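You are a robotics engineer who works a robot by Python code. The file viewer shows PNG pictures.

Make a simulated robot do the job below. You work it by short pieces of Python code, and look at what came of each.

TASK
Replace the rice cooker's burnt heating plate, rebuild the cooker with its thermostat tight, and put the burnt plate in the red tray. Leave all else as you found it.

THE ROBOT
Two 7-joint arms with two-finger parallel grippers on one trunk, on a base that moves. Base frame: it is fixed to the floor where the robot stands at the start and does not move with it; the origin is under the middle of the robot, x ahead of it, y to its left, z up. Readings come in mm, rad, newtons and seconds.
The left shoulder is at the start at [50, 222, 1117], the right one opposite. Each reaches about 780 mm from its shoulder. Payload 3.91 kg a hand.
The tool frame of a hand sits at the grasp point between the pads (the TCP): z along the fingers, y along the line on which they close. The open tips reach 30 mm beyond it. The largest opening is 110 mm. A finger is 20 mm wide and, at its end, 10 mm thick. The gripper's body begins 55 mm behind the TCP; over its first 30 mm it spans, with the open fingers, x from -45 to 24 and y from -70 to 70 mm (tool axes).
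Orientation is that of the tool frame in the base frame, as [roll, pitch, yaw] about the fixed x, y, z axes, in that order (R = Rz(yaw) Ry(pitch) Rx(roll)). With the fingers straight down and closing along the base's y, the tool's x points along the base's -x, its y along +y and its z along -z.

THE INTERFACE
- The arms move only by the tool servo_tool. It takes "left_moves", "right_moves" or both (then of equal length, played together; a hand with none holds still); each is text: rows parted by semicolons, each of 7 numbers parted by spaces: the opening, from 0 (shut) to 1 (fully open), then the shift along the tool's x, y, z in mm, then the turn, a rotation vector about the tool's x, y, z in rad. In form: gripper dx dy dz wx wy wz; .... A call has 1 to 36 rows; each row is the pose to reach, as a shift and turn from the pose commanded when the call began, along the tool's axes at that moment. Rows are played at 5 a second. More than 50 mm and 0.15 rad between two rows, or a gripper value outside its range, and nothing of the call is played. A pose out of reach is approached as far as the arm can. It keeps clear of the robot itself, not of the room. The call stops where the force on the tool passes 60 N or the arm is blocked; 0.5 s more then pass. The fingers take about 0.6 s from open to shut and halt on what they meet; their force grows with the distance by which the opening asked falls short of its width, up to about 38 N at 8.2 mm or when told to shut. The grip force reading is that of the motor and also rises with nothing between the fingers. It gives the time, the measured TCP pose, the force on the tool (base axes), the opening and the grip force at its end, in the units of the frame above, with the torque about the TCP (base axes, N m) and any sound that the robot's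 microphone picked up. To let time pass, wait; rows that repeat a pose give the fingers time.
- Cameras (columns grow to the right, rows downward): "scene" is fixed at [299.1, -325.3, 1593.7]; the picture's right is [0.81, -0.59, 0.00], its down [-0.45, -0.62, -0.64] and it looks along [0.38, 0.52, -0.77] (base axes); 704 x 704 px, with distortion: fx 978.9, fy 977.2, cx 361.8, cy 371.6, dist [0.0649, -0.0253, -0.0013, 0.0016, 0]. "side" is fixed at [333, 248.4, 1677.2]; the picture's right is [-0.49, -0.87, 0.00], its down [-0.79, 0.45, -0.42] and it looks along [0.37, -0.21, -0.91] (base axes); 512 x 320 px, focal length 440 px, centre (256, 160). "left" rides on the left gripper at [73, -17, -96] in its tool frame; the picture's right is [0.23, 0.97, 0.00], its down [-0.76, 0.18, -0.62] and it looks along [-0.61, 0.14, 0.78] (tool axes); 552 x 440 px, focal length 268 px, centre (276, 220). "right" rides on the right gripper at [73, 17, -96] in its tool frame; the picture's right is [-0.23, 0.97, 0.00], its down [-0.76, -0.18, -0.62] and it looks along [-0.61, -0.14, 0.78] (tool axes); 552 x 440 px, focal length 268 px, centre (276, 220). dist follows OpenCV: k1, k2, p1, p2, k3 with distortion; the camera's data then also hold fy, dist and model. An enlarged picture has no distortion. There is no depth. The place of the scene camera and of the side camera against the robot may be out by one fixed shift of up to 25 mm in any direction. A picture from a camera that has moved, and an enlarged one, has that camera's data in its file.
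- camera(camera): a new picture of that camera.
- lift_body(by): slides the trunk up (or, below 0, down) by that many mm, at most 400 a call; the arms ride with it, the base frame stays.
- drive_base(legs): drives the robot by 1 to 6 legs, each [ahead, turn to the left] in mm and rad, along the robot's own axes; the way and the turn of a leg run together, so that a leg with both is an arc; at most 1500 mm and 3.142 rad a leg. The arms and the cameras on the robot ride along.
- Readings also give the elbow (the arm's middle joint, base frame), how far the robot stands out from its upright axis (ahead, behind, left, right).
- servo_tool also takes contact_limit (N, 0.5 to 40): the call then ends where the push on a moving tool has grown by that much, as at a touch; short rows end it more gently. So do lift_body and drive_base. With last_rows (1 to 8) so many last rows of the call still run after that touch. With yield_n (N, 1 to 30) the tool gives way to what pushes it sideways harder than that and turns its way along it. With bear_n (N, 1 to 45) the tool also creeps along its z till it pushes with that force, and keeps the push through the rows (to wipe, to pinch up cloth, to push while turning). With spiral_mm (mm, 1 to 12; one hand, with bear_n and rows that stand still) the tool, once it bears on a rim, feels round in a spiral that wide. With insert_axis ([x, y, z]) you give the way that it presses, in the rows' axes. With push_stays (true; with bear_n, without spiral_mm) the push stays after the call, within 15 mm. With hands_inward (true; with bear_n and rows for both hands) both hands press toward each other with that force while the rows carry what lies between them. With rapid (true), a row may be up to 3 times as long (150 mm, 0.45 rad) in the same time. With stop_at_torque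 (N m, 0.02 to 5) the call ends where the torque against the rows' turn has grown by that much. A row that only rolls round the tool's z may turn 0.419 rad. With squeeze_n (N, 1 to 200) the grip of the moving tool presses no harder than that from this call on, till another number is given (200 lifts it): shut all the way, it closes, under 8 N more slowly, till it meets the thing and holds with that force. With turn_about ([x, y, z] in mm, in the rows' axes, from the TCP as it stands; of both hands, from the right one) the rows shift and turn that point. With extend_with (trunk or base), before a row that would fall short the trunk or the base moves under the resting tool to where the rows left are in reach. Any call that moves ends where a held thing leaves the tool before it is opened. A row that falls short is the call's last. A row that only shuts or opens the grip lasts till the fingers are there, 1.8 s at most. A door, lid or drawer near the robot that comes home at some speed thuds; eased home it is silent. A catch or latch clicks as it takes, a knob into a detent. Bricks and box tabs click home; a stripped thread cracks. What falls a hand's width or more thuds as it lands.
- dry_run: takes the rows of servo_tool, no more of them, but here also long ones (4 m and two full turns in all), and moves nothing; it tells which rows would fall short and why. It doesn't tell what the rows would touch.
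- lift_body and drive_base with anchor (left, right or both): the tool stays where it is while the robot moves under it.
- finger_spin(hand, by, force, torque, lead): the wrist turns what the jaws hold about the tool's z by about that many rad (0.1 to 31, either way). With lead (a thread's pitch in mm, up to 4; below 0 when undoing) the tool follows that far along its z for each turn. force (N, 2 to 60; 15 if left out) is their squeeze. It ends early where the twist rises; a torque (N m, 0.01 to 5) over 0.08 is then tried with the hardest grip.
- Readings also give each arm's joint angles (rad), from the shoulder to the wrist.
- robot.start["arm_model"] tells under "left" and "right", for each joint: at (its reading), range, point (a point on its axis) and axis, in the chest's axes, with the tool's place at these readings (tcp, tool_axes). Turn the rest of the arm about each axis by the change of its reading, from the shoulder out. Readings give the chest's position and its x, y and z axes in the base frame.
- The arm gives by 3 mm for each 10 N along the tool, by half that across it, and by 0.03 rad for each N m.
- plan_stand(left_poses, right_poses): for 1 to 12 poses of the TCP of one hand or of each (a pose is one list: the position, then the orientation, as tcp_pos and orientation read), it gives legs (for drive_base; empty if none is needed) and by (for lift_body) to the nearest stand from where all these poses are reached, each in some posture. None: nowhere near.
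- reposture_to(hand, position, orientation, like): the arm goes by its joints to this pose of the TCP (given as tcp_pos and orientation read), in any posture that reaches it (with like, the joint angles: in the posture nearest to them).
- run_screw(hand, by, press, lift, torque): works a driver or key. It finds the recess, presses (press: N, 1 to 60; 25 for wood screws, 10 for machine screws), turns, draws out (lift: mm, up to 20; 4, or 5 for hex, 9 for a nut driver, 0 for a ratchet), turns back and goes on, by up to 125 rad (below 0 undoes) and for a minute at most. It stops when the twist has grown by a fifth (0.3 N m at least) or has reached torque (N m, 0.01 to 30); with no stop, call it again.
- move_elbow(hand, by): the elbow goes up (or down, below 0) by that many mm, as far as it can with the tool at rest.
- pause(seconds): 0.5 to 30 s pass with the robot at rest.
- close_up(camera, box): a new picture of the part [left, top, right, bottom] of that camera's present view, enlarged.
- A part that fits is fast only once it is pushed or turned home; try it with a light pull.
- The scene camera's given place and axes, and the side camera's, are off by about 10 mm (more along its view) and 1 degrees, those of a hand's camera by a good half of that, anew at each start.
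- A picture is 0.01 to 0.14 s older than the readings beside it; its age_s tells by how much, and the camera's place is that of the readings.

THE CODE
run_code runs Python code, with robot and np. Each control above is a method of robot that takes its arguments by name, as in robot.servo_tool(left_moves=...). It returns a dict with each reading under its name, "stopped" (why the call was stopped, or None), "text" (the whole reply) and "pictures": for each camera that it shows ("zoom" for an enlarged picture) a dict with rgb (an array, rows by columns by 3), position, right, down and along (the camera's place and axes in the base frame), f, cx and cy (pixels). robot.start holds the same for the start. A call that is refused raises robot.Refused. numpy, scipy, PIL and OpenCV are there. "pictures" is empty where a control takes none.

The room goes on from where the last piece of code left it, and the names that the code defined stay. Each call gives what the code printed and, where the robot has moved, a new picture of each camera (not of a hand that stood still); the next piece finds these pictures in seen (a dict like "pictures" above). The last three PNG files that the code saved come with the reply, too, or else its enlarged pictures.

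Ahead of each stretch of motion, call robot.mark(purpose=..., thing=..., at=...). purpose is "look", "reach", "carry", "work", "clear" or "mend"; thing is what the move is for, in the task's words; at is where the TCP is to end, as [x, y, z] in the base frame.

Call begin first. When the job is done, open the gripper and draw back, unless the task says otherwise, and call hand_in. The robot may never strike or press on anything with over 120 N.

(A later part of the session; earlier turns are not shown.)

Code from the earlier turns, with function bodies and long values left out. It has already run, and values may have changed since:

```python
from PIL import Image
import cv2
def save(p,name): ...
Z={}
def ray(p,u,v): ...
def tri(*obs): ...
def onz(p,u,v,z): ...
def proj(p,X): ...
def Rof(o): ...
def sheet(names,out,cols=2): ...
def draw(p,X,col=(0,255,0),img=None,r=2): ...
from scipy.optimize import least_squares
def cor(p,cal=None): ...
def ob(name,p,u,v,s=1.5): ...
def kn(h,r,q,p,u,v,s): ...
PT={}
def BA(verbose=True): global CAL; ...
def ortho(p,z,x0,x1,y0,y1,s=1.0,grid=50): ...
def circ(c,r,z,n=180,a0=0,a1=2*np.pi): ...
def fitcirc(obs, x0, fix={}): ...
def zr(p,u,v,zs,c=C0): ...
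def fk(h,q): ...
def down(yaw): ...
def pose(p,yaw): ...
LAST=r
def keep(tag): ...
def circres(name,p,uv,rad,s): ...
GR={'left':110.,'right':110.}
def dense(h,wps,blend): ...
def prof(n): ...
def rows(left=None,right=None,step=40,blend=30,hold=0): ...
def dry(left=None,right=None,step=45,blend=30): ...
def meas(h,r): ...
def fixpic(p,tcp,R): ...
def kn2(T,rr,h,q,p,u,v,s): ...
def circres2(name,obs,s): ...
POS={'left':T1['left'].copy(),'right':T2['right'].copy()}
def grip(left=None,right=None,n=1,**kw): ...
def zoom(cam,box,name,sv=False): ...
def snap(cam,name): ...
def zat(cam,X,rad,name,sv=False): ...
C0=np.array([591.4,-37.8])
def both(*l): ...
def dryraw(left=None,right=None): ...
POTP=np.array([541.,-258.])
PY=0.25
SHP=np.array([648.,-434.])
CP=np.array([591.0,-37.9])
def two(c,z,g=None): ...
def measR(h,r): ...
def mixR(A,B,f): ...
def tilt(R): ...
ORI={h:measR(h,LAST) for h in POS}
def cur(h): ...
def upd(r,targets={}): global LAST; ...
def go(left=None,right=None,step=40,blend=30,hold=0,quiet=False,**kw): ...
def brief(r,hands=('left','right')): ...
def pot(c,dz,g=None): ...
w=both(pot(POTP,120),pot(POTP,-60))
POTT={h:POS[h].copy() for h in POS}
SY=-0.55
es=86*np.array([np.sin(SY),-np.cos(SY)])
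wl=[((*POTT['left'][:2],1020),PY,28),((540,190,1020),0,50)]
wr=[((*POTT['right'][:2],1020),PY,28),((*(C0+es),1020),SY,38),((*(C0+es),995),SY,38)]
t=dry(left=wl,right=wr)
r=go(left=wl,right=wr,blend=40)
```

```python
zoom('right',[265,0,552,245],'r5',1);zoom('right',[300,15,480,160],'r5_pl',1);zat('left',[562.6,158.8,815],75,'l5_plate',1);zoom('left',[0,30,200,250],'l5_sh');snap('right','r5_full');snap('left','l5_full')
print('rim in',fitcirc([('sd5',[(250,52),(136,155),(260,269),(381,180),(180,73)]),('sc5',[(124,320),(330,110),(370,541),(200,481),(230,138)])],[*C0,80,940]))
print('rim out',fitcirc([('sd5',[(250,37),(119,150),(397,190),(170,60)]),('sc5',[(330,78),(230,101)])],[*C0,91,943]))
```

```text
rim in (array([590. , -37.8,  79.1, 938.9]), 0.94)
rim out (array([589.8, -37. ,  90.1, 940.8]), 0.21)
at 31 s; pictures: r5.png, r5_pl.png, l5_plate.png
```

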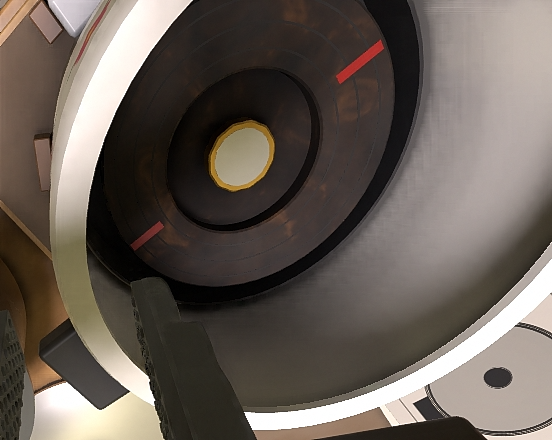

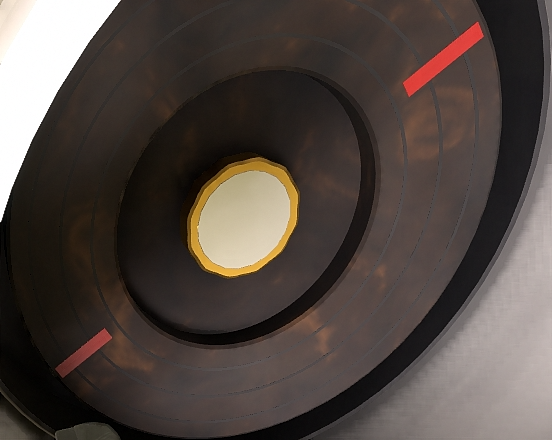

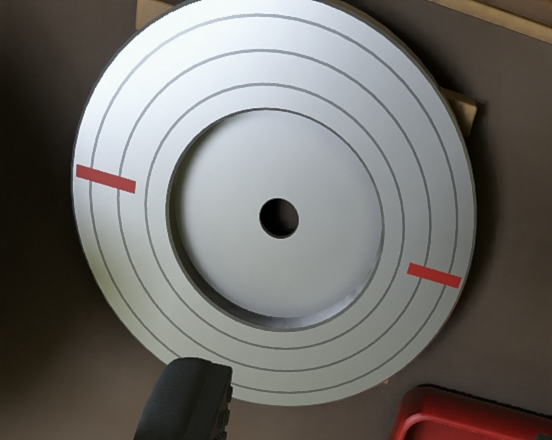

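```python
es=85.3*np.array([np.sin(SY),-np.cos(SY)])
r=go(right=[((*(CP+es),933),SY,32)],step=22)
assert not r['stopped']
r=grip(right=0)
SHG=POS['right'].copy();SHR=ORI['right'].copy();snap('right','r6_full');zoom('scene',[290,414,580,704],'sc6');zoom('side',[265,105,395,245],'sd6')
robot.mark(purpose='carry',thing='rice cooker shell',at=[*(SHP+es),890])
r=go(right=[(SHG+[0,0,20],SY,None)],step=4,contact_limit=22)
```

```text
t 32.8 stopped: None
  right [546.1, -110.2, 933.3] [-3.14, -0.001, 2.593] F [0.3, -0.1, 0.2] T [0.0, -0.01, 0.02] w 34.0 g 0.1 q [1.316, 0.681, -1.571, 2.14, -1.824, 1.545, -1.131]
  est {'right': ([546.4, -110.8, 932.9], [-0.0007, 0.0002, -0.5498])}
t 33.4 stopped: None
  right [546.9, -111.8, 932.4] [-3.139, 0.0, 2.599] F [-0.9, -0.5, 0.2] T [-0.1, 0.08, 0.17] w 10.5 g 38.3 q [1.316, 0.679, -1.571, 2.14, -1.822, 1.546, -1.134]
t 35.3 stopped: None
  right [545.5, -111.0, 953.7] [-3.136, 0.003, 2.592] F [-0.9, 0.2, -3.0] T [-0.25, 0.21, -0.01] w 10.6 g 37.8 q [1.354, 0.684, -1.536, 2.159, -1.768, 1.583, -1.122]
  est {'right': ([546.3, -111.2, 953.1], [-0.0017, 0.0, -0.5499])}
at 35 s; pictures: scene, right, side, 105_zoom.png, 106_zoom.png
```

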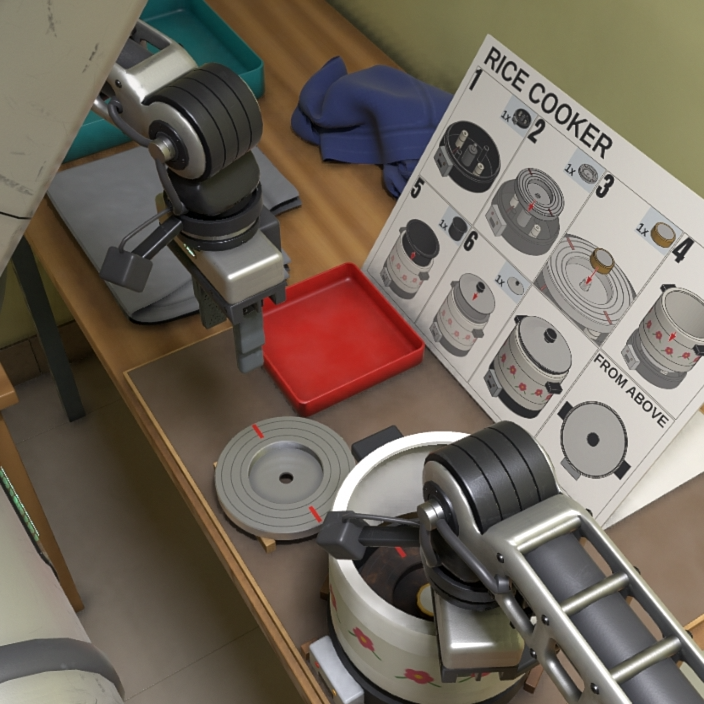

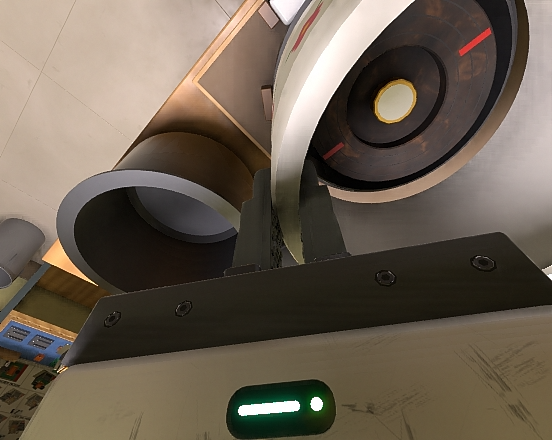

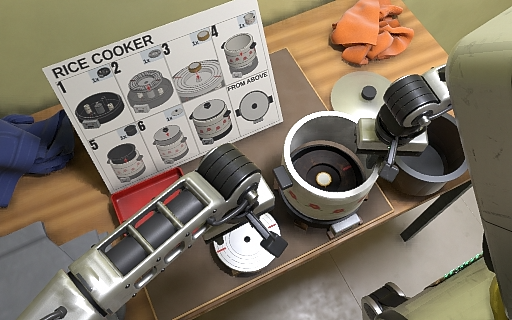

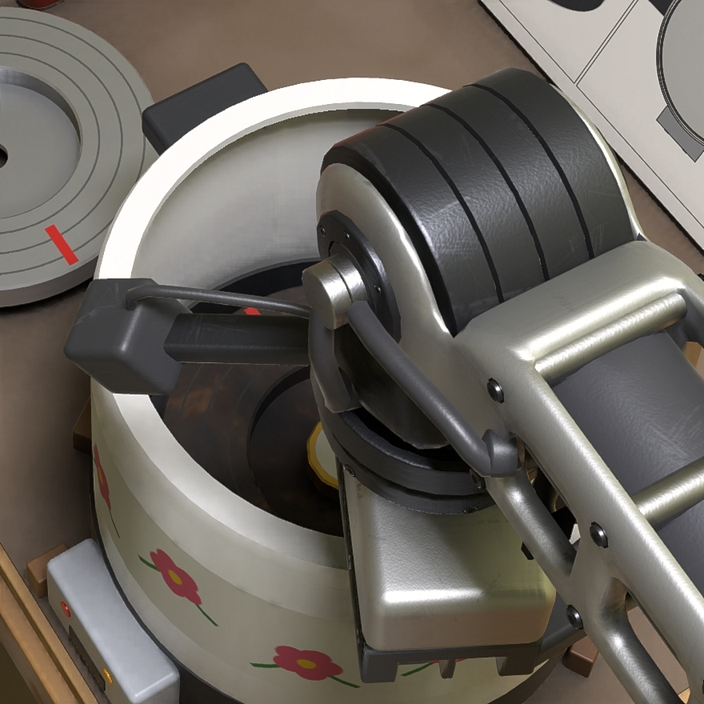

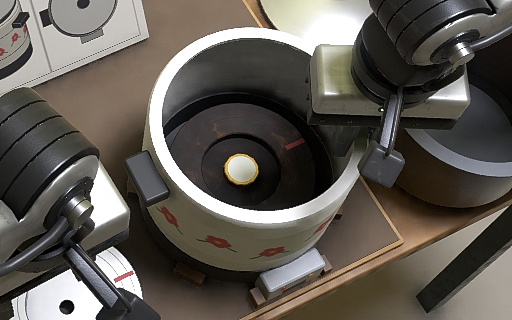

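```python
snap('right','r7_full')
d=np.r_[SHP-CP,0]
w=[(SHG+[0,0,105],SY,None),(SHG+d+[0,0,100],SY,None),(SHG+d+[0,0,-33],SY,None)]
t=dry(right=w);assert 'every row' in t
r=go(right=w,step=32,blend=40)
if not r['stopped']:
    r=go(right=[(SHG+d+[0,0,-55],SY,None)],step=3,contact_limit=4)
```

```text
every row is in reach
t 40.0 stopped: None
  right [601.9, -507.2, 899.4] [3.139, 0.001, 2.594] F [0.0, 0.0, -3.2] T [-0.24, 0.17, -0.01] w 10.6 g 38.1 q [1.213, 1.401, -1.508, 1.489, -1.606, 1.274, -2.505]
  est {'right': ([603.0, -507.2, 899.6], [0.0008, -0.0009, -0.549])}
t 42.0 stopped: stopped in row 7 (right hand): the force on the tool changed by as much as was asked; the commanded pose now lies on the row's line, as far along as the tool got
  right [602.0, -506.8, 885.6] [3.139, 0.001, 2.594] F [-0.4, -0.4, -1.2] T [-0.23, 0.16, -0.01] w 10.6 g 38.0 q [1.187, 1.389, -1.515, 1.473, -1.607, 1.241, -2.506]
  est {'right': ([602.0, -507.5, 886.5], [0.0008, -0.0009, -0.5497])}
at 42 s; pictures: scene, right, side
```

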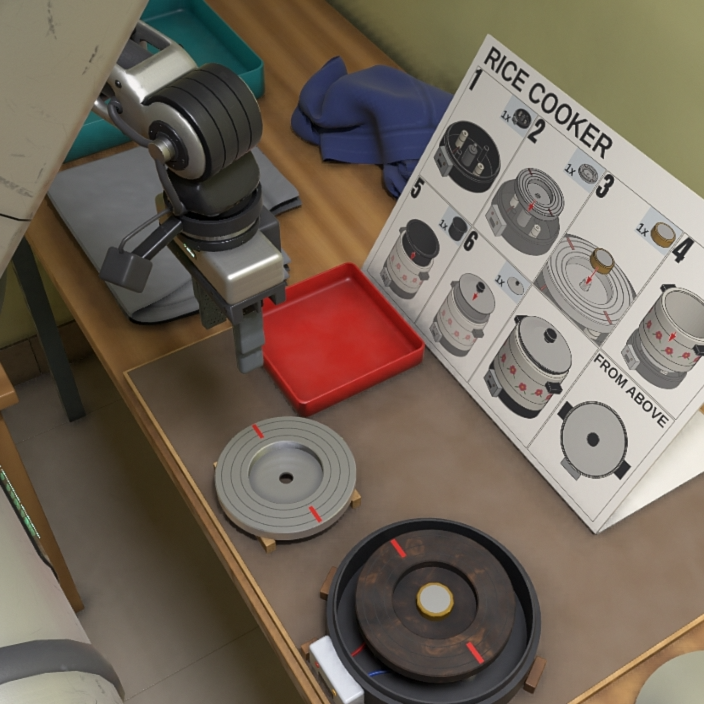

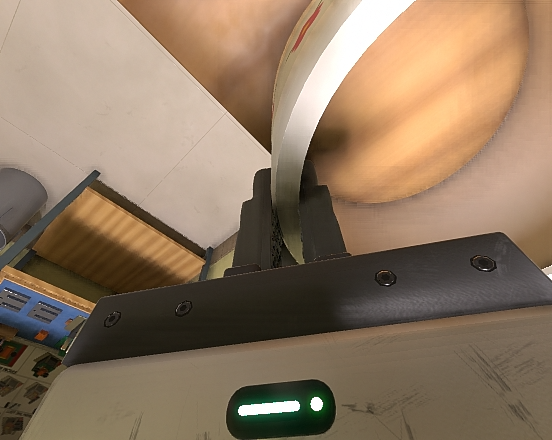

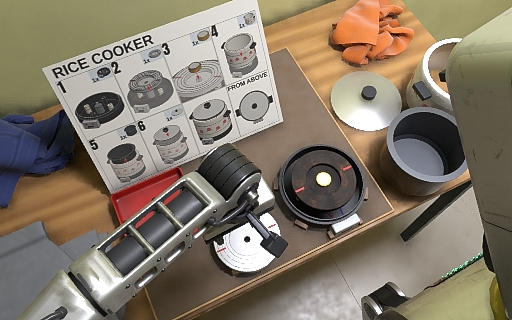

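```python
SHT=POS['right'].copy()
zoom('scene',[315,480,550,704],'sc8',1);zoom('side',[265,135,385,240],'sd8',1);zoom('scene',[375,540,495,660],'sc8n',1);zoom('left',[0,20,170,200],'l8');zoom('side',[295,158,355,200],'sd8n')
```

```text
at 42 s; pictures: sc8.png, sd8.png, sc8n.png
```

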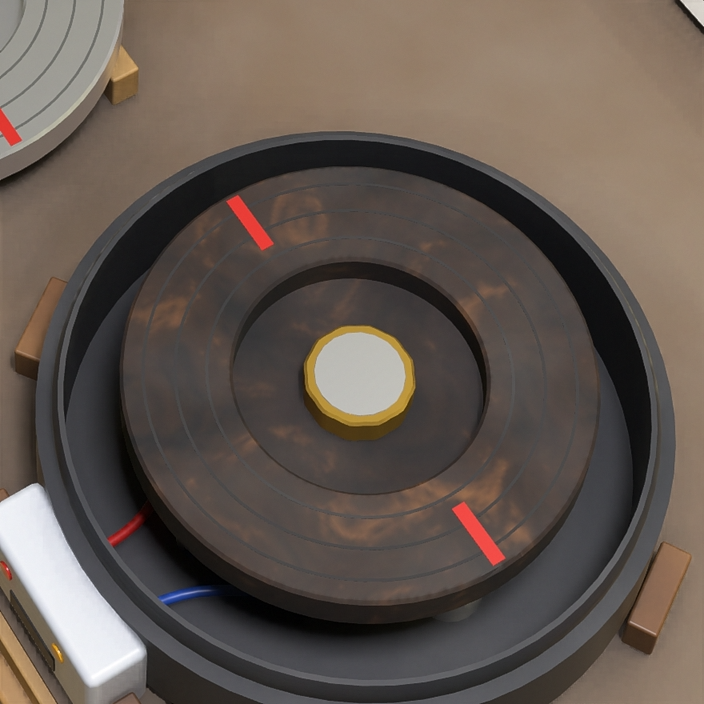

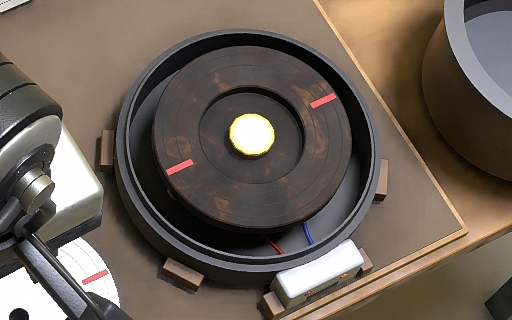

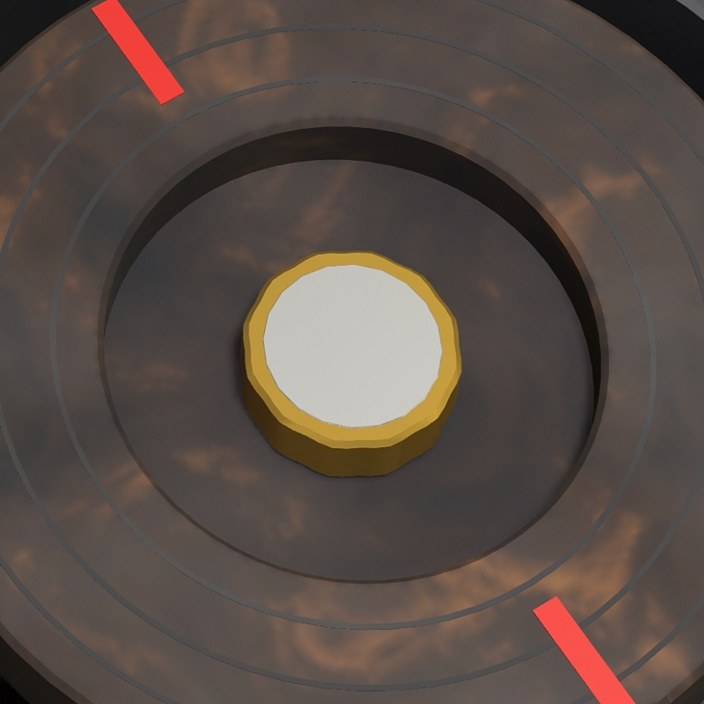

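```python
save(Z['l8'],'l8.png');save(Z['sd8n'],'sd8n.png')
```

```text
at 42 s; pictures: l8.png, sd8n.png
```

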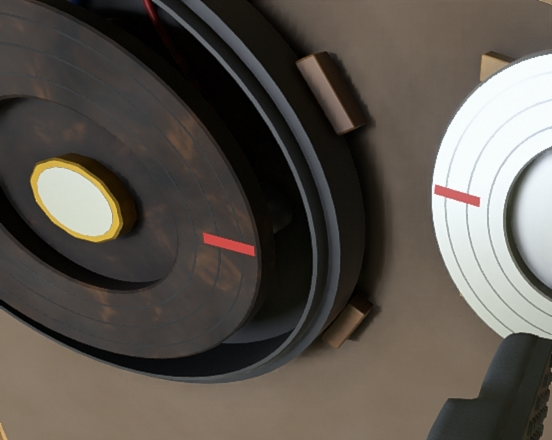

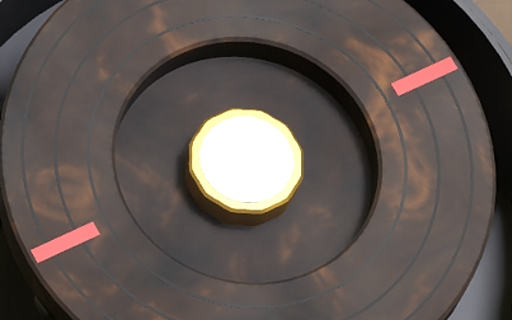

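```python
for n,vals in {'bL_out':[(232,200),(34,256),(254.5,251),(480.5,29)],'bL_in':[(267.5,247),(97,229),(203.5,238.5),(405,90)],
  'bR_in':[(458,506),(394,89),None,(109,333)],'bR_out':[(499.5,562),(455,63),None,(59,373)],'nut':[(360,373.5),(246.5,160),(76,199),(244.5,219)]}.items():
    for p,v in zip(('sc8','sd8n','l8','r5_pl'),vals):
        if v: ob(n,p,*v,1.5)
ob('redR_out','l8',435,190.5);ob('redR_in','l8',480,202)
for n,v in {'hole':(279,218),'redR_out':(76.5,171),'redR_in':(135.5,187.5),'redL_in':(408,268),'redL_out':(460.5,282.5)}.items(): ob(n,'l5_plate',*v,1.5)
for n,v in {'hole':(271.5,212.5),'redR_out':(123.5,126.5),'redR_in':(172,156.5),'redL_in':(379,289.5),'redL_out':(417,313)}.items(): ob(n,'l3_plate',*v,4)
BA()
c=PT['nut'][:2];fx={0:c[0],1:c[1]}
print('nut',fitcirc([('sc8n',[(243,350),(462,360),(350,251),(350,449)]),('sd8n',[(189,160),(304,160),(245,108),(250,215)])],[*c,15,845]))
print('nut bottom',fitcirc([('sc8n',[(355,477)]),('sd8n',[(245,225)])],[*c,15.5,834],{**fx,2:15.5}))
print('recess',fitcirc([('sc8n',[(103,340),(602,370),(340,126),(355,582)]),('sd8n',[(114,160),(380,160),(245,39),(250,284)])],[*c,36,845]))
print('recess floor',fitcirc([('sc8n',[(340,160)]),('sd8n',[(245,57)])],[*c,36,834],{**fx,2:36}))
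print('spigot top out',fitcirc([('sc8',[(340,131),(57,400),(661,430),(360,686)]),('sd8',[(245,29),(125,140),(378,150),(250,264)])],[*c,88,830]))
print('spigot top in',fitcirc([('sc8',[(340,139),(65,400),(651,430),(360,675)]),('sd8',[(245,35),(129,140),(373,150),(250,259)])],[*c,85,830]))
print('ledge',fitcirc([('sc8',[(36,410),(676,440),(200,672)]),('sd8',[(115,150),(250,274)])],[*c,92,822],fx))
```

```text
scene [  0.651 -14.038  -0.981   0.005  -0.     -0.027] [1.912 1.651 1.744 0.002 0.002 0.002]
side [-10.8    -3.992  -7.988   0.014  -0.011  -0.013] [4.022 3.37  1.389 0.004 0.005 0.002]
left [ 2.739 -1.623  0.981 -0.001 -0.002 -0.007] [0.486 0.416 0.513 0.002 0.002 0.001]
right [-5.317  2.621 -5.958  0.001 -0.003  0.012] [0.364 0.389 0.547 0.002 0.002 0.001]
bL_in [593.8   9.  844.4] [0.5 0.4 0.8]
bL_out [594.9  28.1 844.1] [0.4 0.4 0.8]
bR_in [589.9 -84.8 843.5] [0.6 0.4 1.2]
bR_out [ 588.6 -103.9  843.9] [0.6 0.4 1.3]
bat [509.8 106.4 804.8] [0.7 0.6 1.1]
bc [ 472.1 -152.8  782.5] [1.2 1.  2.5]
fl2 [529.7  30.2 885.4] [0.9 0.7 1.4]
hole [563.8 158.7 808.5] [0.5 0.5 0.8]
knob [591.7 -37.8 990.9] [0.4 0.3 0.6]
ledR [483.9 -18.6 813.9] [0.6 0.5 1.2]
ledY [482.2 -46.8 814.2] [0.6 0.6 1.2]
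nut [591.4 -37.7 843.5] [0.5 0.4 0.9]
redL_in [566.  205.7 819.6] [0.5 0.5 0.6]
redL_out [566.9 224.6 819.5] [0.5 0.5 0.6]
redR_in [561.7 111.8 819.6] [0.4 0.4 0.6]
redR_out [561.   92.9 819.4] [0.4 0.4 0.6]
tc [ 447.4 -520.7  773.9] [0.8 2.4 3.3]
[('bc', 'right', [-0.5, 1.6]), ('hole', 'left', [0.3, -1.5]), ('redR_out', 'left', [-0.2, -2.2]), ('redR_in', 'left', [-0.4, -1.9]), ('redL_in', 'left', [0.9, -1.7])]
[-0.2  0.1 -0.3 -0.6  0.6  0.2  0.6  0.5  0.4 -0.2  0.3  0.9  0.2  0.2 -0.4  1.1 -0.6 -0.3  0.2  0.6 -0.8 -0.8 -0.5  0.2 -1.6 -0.9  0.6  0.3 -0.2
 -0.1  0.3 -0.7  1.2  0.8 -1.8 -1.1]
nut (array([591.7, -37.9,  15.8, 842.4]), 0.12)
nut bottom (array([591.4, -37.7,  15.5, 833.7]), 0.36)
recess (array([591.7, -38. ,  36.3, 843.1]), 0.14)
recess floor (array([591.4, -37.7,  36. , 833.2]), 0.14)
spigot top out (array([591.3, -38. ,  86.8, 833.4]), 1.04)
spigot top in (array([590.9, -37.4,  83.8, 832.9]), 0.86)
ledge (array([591.4, -37.7,  92.5, 824.9]), 0.79)
at 42 s; pictures: none, as the robot has not moved
```

```python
C0=np.array([591.6,-37.8])
V=[(372,252),(318,254),(272,280),(245,325),(247,378),(279,425),(332,449),(388,446),(438,418),(462,369),(456,316),(423,273)]
P=np.array([onz(cor(Z['sc8n']),u,v,842.5)[:2] for u,v in V]);P-=P.mean(0)
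a=np.angle(np.exp(12j*np.arctan2(P[:,1],P[:,0])).sum())/12
print(a,np.linalg.norm(P,axis=1))
cands=a+np.pi/12+np.arange(-6,3)*np.pi/6
NY=cands[np.argmin(abs(cands+0.8))];print(NY)
robot.mark(purpose='clear',thing='rice cooker shell',at=[*SHT[:2],960])
r=grip(right=34)
snap('right','r9_full')
w=[((*SHT[:2],985),SY,34),((*C0,975),NY,41),((*C0,895),NY,41)]
t=dry(right=w);assert 'every row' in t
robot.mark(purpose='reach',thing='thermostat',at=[*C0,865])
r=go(right=w,blend=40)
zat('right',[*C0,850],45,'r10')
q=cor(Z['r10']);im=draw(q,circ(C0,15.6,843,60),r=1);im=draw(q,circ(C0,36.3,843.5,90),img=im,r=1);Image.fromarray(im).save('s.png')
```

```text
0.21604702462488032 [15.917 15.726 15.646 15.915 16.275 16.565 16.316 15.949 16.056 16.017 16.214 16.334]
-0.5693511387725679
t 42.5 stopped: None
  right [603.6, -506.1, 887.3] [3.139, 0.001, 2.594] F [0.3, 0.3, 0.0] T [-0.02, 0.05, 0.01] w 33.7 g 0.1 q [1.189, 1.386, -1.515, 1.471, -1.609, 1.243, -2.503]
every row is in reach
t 46.6 stopped: None
  right [592.3, -37.3, 895.8] [-3.14, -0.002, 2.576] F [-0.4, -0.2, 0.0] T [-0.02, 0.01, -0.04] w 39.6 g 0.0 q [1.258, 0.391, -1.58, 1.794, -1.88, 1.511, -1.162]
  est {'right': ([591.9, -37.6, 895.3], [0.0, 0.0006, -0.5686])}
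at 47 s; pictures: scene, right, side, s.png
```

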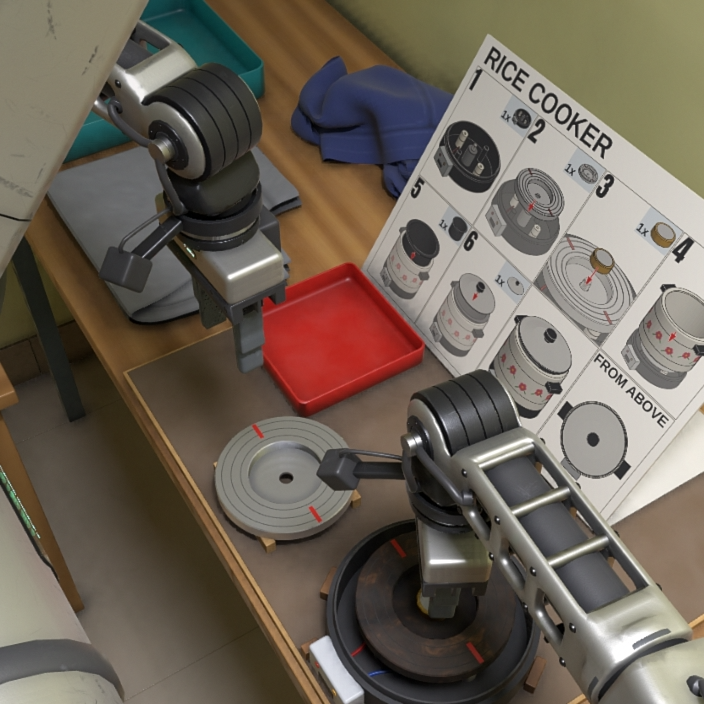

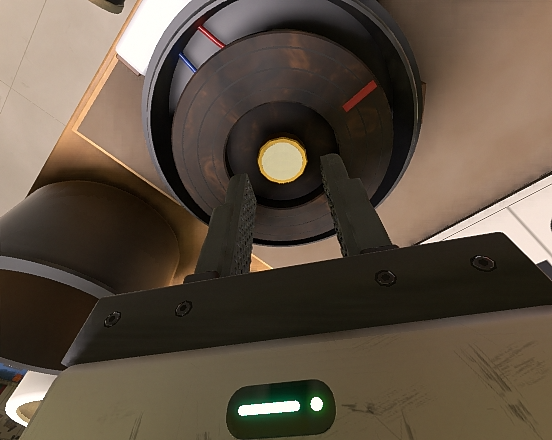

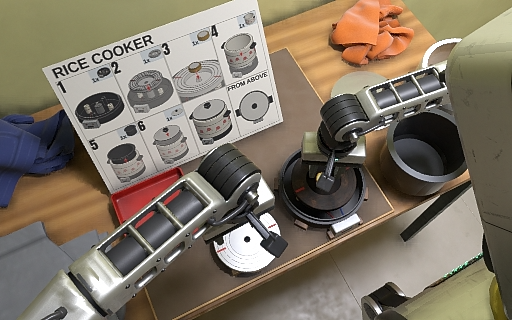

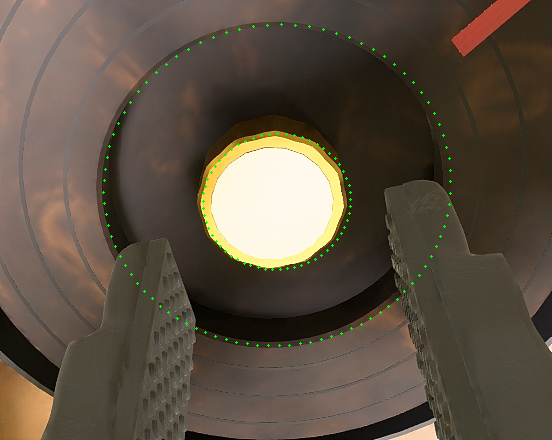

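```python
f=fitcirc([('r10',[(211,204),(333,204),(272,147),(272,259)])],[*C0,13,843.5],{3:843.5});print(f)
CN=0.6*f[0][:2]+0.4*C0;print(CN)
r=go(right=[((*CN,865.5),NY,41)],step=8,contact_limit=6)
if not r['stopped']: r=grip(right=0,n=2)
```

```text
(array([590.8, -38.4,  12.9, 843.5]), 0.0)
[591.12 -38.16]
t 48.4 stopped: None
  right [592.9, -37.6, 865.8] [-3.14, -0.003, 2.568] F [0.0, 0.6, 0.4] T [0.01, -0.01, 0.01] w 39.6 g 0.2 q [1.211, 0.382, -1.616, 1.752, -1.93, 1.459, -1.171]
  est {'right': ([591.5, -37.9, 865.8], [0.0001, 0.0012, -0.571])}
t 49.1 stopped: None
  right [593.0, -37.5, 865.7] [-3.138, -0.003, 2.568] F [-2.3, -2.6, -0.4] T [-0.01, 0.04, 0.0] w 30.5 g 38.2 q [1.211, 0.38, -1.616, 1.749, -1.93, 1.461, -1.171]
at 49 s; pictures: scene, right, side
```

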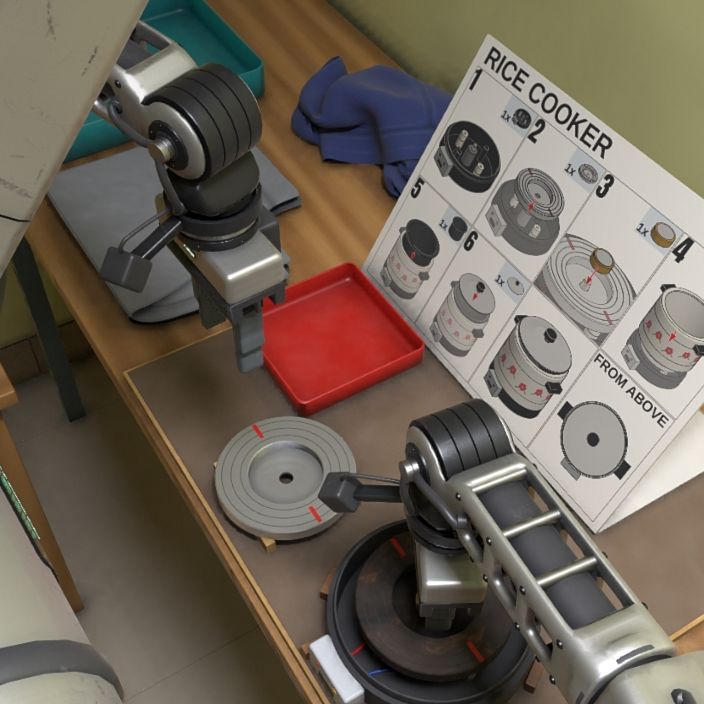

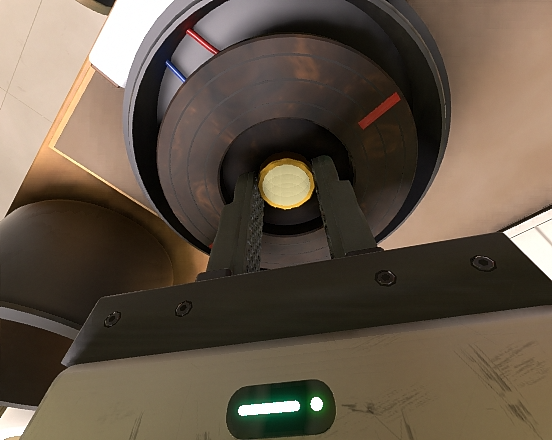

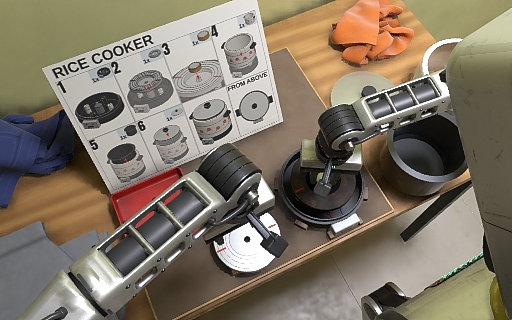

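```python
NUTG=POS['right'].copy();NB=[240,140,336,217]
zoom('right',NB,'r11')
robot.mark(purpose='work',thing='thermostat',at=list(NUTG))
r=robot.finger_spin(hand='right',by=-6.3,force=25,torque=1.0,lead=-1.5);upd(r);brief(r,['right'])
POS['right']=meas('right',LAST);print(POS['right'],tilt(ORI['right']))
zoom('right',NB,'r12');sheet(['r11','r12'],'s.png')
```

```text
t 65.3 stopped: None
  right [590.5, -37.2, 868.5] [-3.139, -0.008, 2.591] F [-1.1, -0.5, 0.1] T [0.01, 0.01, -0.02] w 47.7 g 0.0 q [1.243, 0.38, -1.646, 1.758, -1.902, 1.436, -1.183]
  > fingers rolled: -6.301
  > strokes: 4
[590.626 -36.379 869.228] [ 0.004  0.007 -0.549]
at 65 s; pictures: scene, right, side, s.png
```

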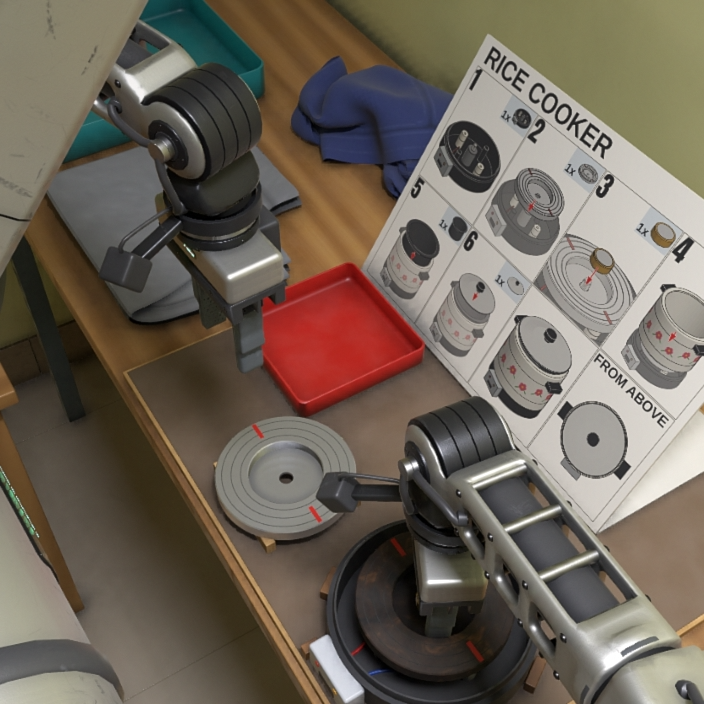

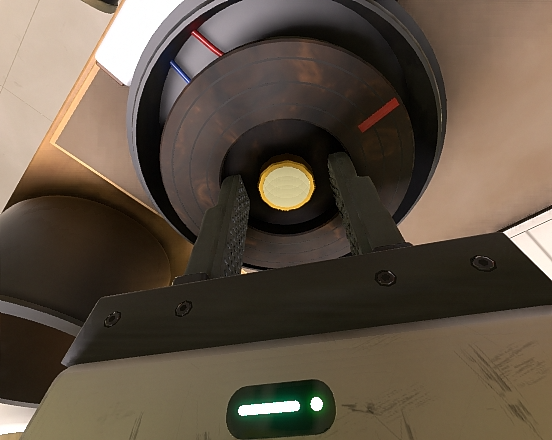

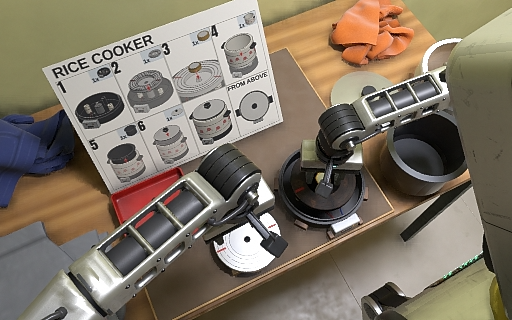

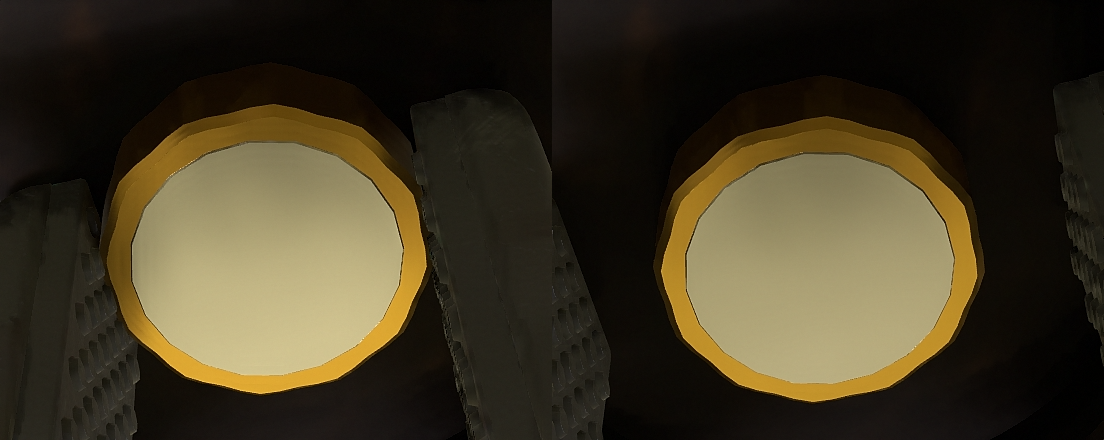

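```python
zoom('side',[295,158,355,200],'sd12n');zoom('left',[0,20,170,200],'l12')
sheet(['sd8n','sd12n','l8','l12'],'s.png')
def disc(n,seed):
    im=Z[n]['rgb'].astype(float);m=((im[...,2]>0.55*im[...,0])&(im.sum(2)>200)).astype(np.uint8)
    k,lab=cv2.connectedComponents(m);mm=(lab==lab[seed[1],seed[0]]).astype(np.uint8)
    c=max(cv2.findContours(mm,cv2.RETR_EXTERNAL,cv2.CHAIN_APPROX_NONE)[0],key=len)[:,0];return [tuple(p) for p in c[::max(1,len(c)//40)]]
for n,s in(('r11',(267,260)),('r12',(267,270)),('l8',(76,199)),('l12',(72,199))):
    pts_=disc(n,s);print(n,np.mean(pts_,0),fitcirc([(n,pts_)],[*C0,12.9,844],{0:C0[0],1:C0[1]}),fitcirc([(n,pts_)],[*C0,12.9,844],{2:12.9}))
```

```text
r11 [266.415 256.195] (array([591.6, -37.8,  12.8, 843. ]), 0.25) (array([591.8, -38.5,  12.9, 841.9]), 0.07)
r12 [267.476 267.405] (array([591.6, -37.8,  12.8, 844.6]), 0.08) (array([592. , -38. ,  12.9, 843.9]), 0.05)
l8 [ 74.32 200.68] (array([591.6, -37.8,  12.9, 844.2]), 0.2) (array([591.4, -37. ,  12.9, 845.1]), 0.12)
l12 [ 74.531 204.327] (array([591.6, -37.8,  12.6, 844.5]), 0.61) (array([594.8, -41.4,  12.9, 839.3]), 0.13)
at 65 s; pictures: s.png
```

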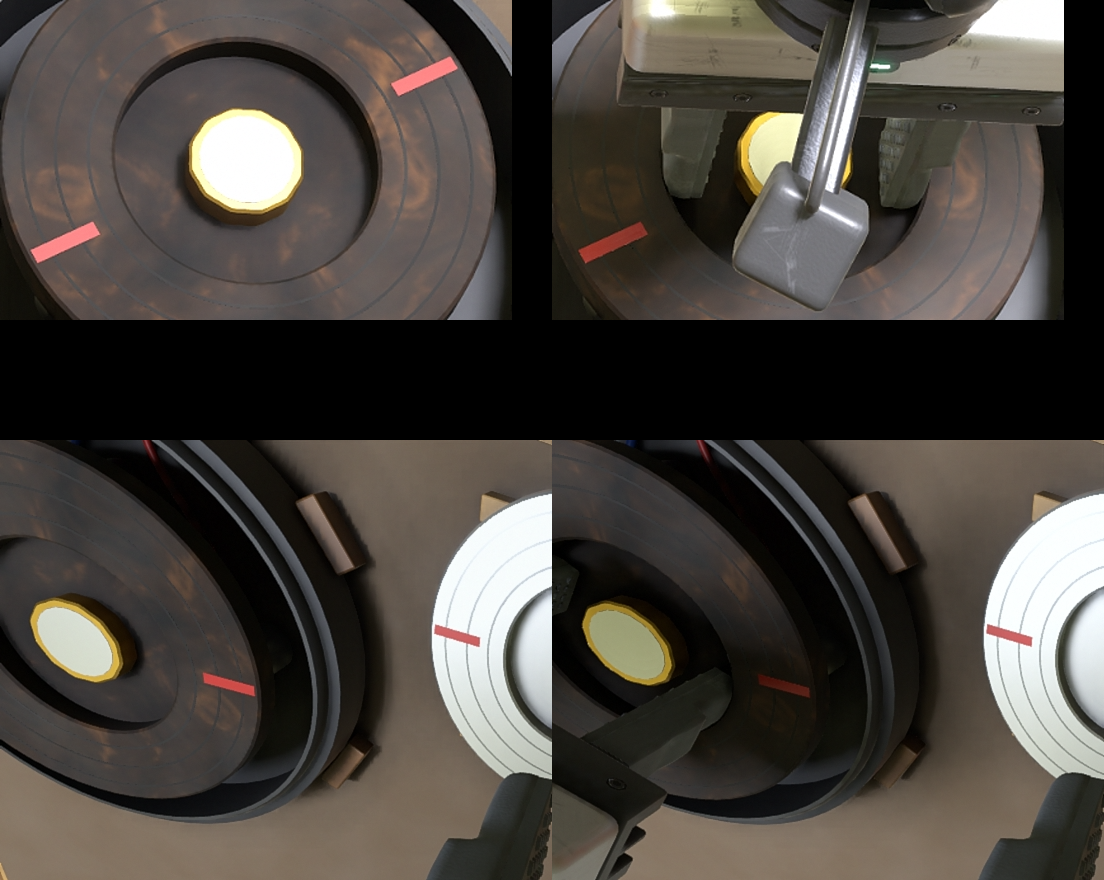

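```python
def nutrel(n,seed=(267,262)):
    pts_=disc(n,seed);p=Z[n];q=cor(p)
    def f(x):
        o=[];c=x
        for u,v in pts_:
            a,d=ray(q,u,v);a=p['R'].T@(a-p['tcp']);d=p['R'].T@d
            X=a+d*(c[2]-a[2])/d[2];o.append(np.linalg.norm(X[:2]-c[:2])-12.8)
        return o
    return least_squares(f,[0,0,22.],loss='soft_l1',f_scale=0.1).x.round(2)
print(nutrel('r11'),nutrel('r12'))
r=go(right=[((591.7,-37.7,867.0),-0.55,38)],step=3)
r=robot.finger_spin(hand='right',by=-9.4,force=25,torque=1.0,lead=-1.5);upd(r);brief(r,['right'])
POS['right']=meas('right',LAST);print(POS['right'],tilt(ORI['right']))
zoom('right',NB,'r13');zoom('left',[0,20,170,200],'l13');sheet(['r13','l13'],'s.png');print(nutrel('r13'))
```

```text
[ 0.11 -0.29 22.95] [-1.44 -0.55 24.03]
t 67.6 stopped: None
  right [592.5, -37.5, 866.8] [-3.14, -0.002, 2.593] F [0.0, 0.1, 0.7] T [-0.01, 0.0, 0.01] w 38.5 g 0.1 q [1.241, 0.38, -1.651, 1.752, -1.909, 1.435, -1.185]
  est {'right': ([591.9, -37.7, 866.9], [-0.0007, 0.001, -0.5499])}
t 90.0 stopped: None
  right [591.2, -37.9, 870.6] [-3.141, 0.007, 2.567] F [-0.6, 0.5, 0.1] T [-0.02, 0.04, 0.0] w 47.6 g 0.0 q [1.269, 0.379, -1.676, 1.766, -1.899, 1.421, -1.14]
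  > fingers rolled: -9.407
  > strokes: 4
[591.33  -37.554 870.392] [-0.004 -0.007 -0.575]
[-1.09  0.03 23.35]
at 90 s; pictures: scene, side, s.png
```

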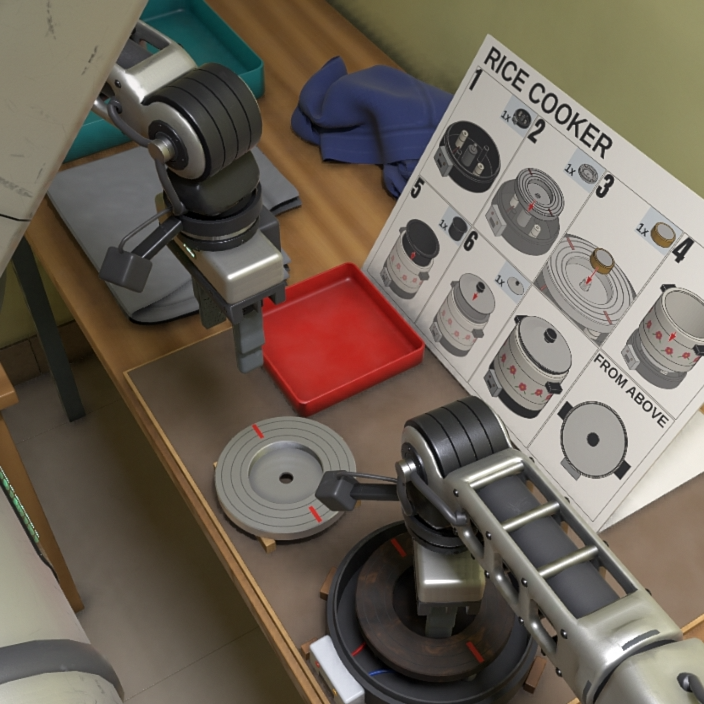

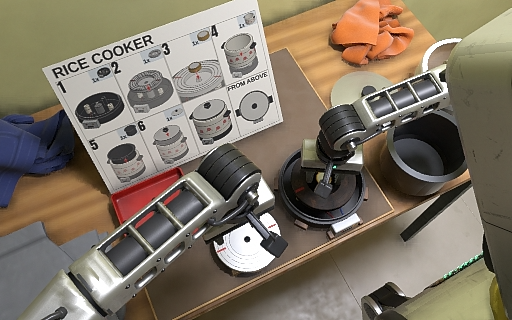

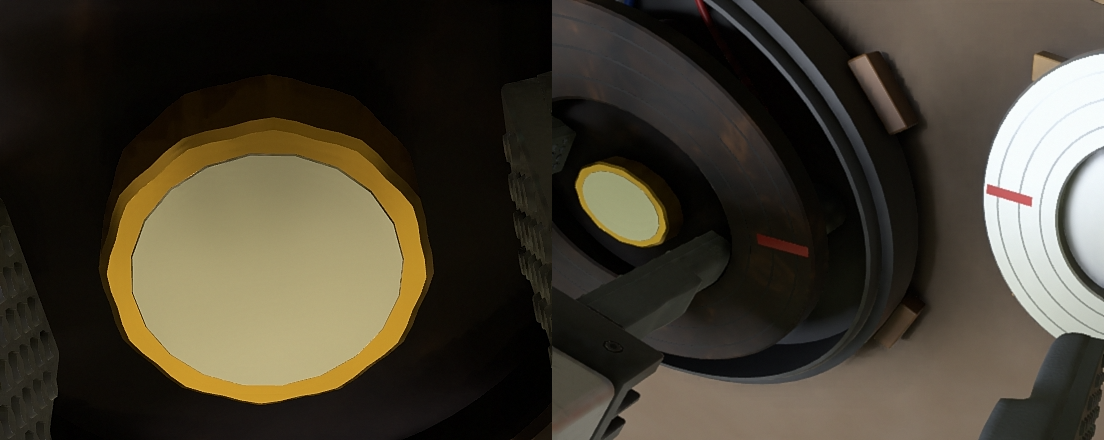

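```python
r=robot.finger_spin(hand='right',by=-14,force=25,torque=1.0,lead=-1.5);upd(r);brief(r,['right'])
POS['right']=meas('right',LAST);print(POS['right'],tilt(ORI['right']))
zoom('right',NB,'r14');zoom('left',[0,20,170,200],'l14');sheet(['r14','l14'],'s.png');print(nutrel('r14'))
```

```text
t 101.7 stopped: it has come off its thread and is still held
  right [592.2, -36.8, 876.9] [-3.14, 0.0, -2.143] F [0.3, 0.2, 0.8] T [-0.02, -0.04, 0.0] w 30.8 g 22.9 q [1.391, 0.365, -1.798, 1.775, -1.803, 1.323, -2.684]
  > fingers rolled: -4.712
  > strokes: 3
  > stopped: it has come off its thread and is still held
[591.237 -36.69  876.626] [ 0.001 -0.002  0.999]
[-0.69 -0.03 22.95]
at 102 s; pictures: scene, right, side, s.png
```

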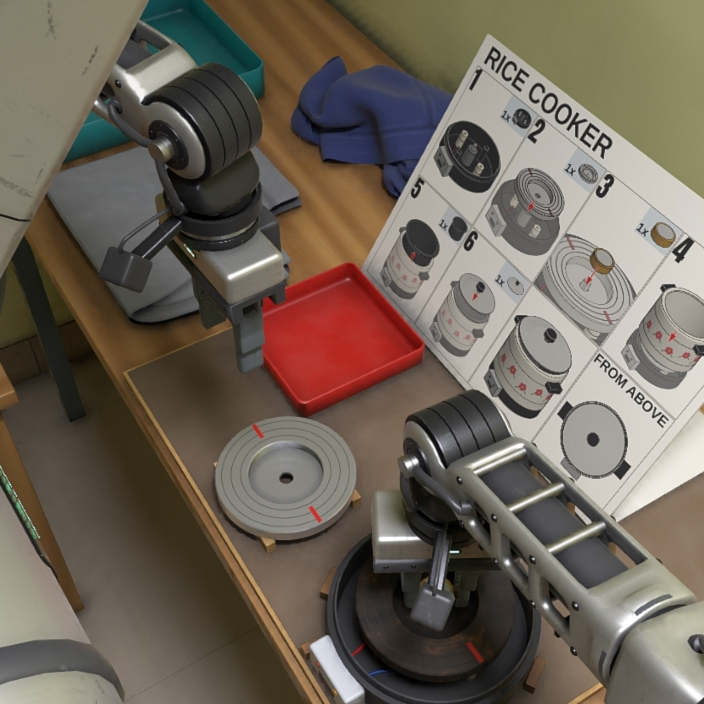

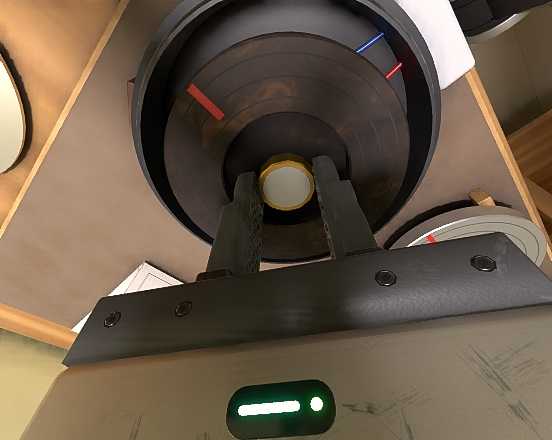

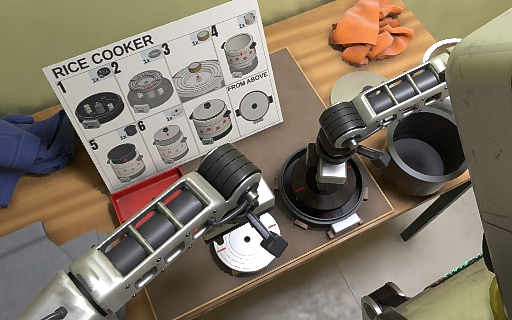

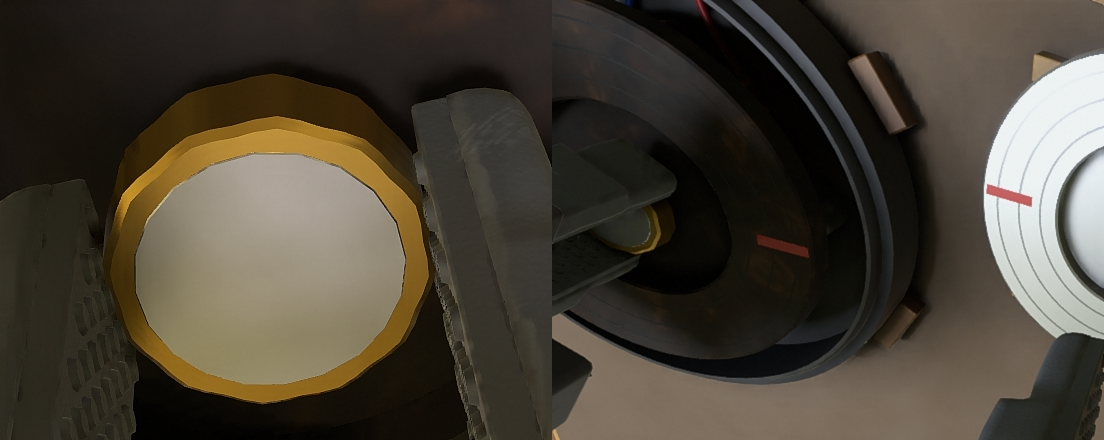

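```python
NUTOFF=POS['right'].copy();GR['right']=0
zoom('left',[240,150,400,278],'l15_tray')
BY=-0.047;u_=np.array([-np.sin(BY),np.cos(BY)])
robot.mark(purpose='carry',thing='thermostat',at=[615,-215,965])
wr=[((*NUTOFF[:2],965),None,0),((615,-215,968),0.3,0)]
t=dry(right=wr);assert 'every row' in t
r=go(right=wr,blend=35,step=35)
assert not r['stopped']
G=C0+51.3*u_
robot.mark(purpose='reach',thing='burnt heating plate',at=[*G,865])
wl=[((*G,950),BY,46),((*G,893),BY,46)]
t=dry(left=wl);assert 'every row' in t
r=go(left=wl,blend=40)
zat('left',[*(C0+25*u_),845],55,'l16');zat('right',[*C0,840],75,'r16');zoom('scene',[315,480,550,704],'sc16',1)
sheet(['l16','r16','l15_tray'],'s.png')
```

```text
every row is in reach
t 104.7 stopped: None
  right [616.3, -215.2, 968.0] [-3.139, -0.002, -2.84] F [0.8, -0.1, -0.3] T [0.03, 0.02, 0.0] w 30.4 g 36.8 q [1.539, 0.935, -1.663, 1.965, -1.634, 1.473, -2.412]
  est {'right': ([615.3, -215.1, 968.1], [-0.0011, 0.0006, 0.301])}
every row is in reach
t 106.7 stopped: None
  left [593.4, 11.7, 893.2] [3.138, -0.001, 3.097] F [-0.4, 0.5, -0.1] T [-0.01, -0.02, 0.02] w 46.4 g 0.2 q [1.515, 0.271, -1.883, 1.731, -1.681, 1.26, -1.7]
  est {'left': ([594.0, 13.0, 893.2], [0.0009, -0.0, -0.0465])}
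at 107 s; pictures: scene, right, left, side, sc16.png, s.png
```

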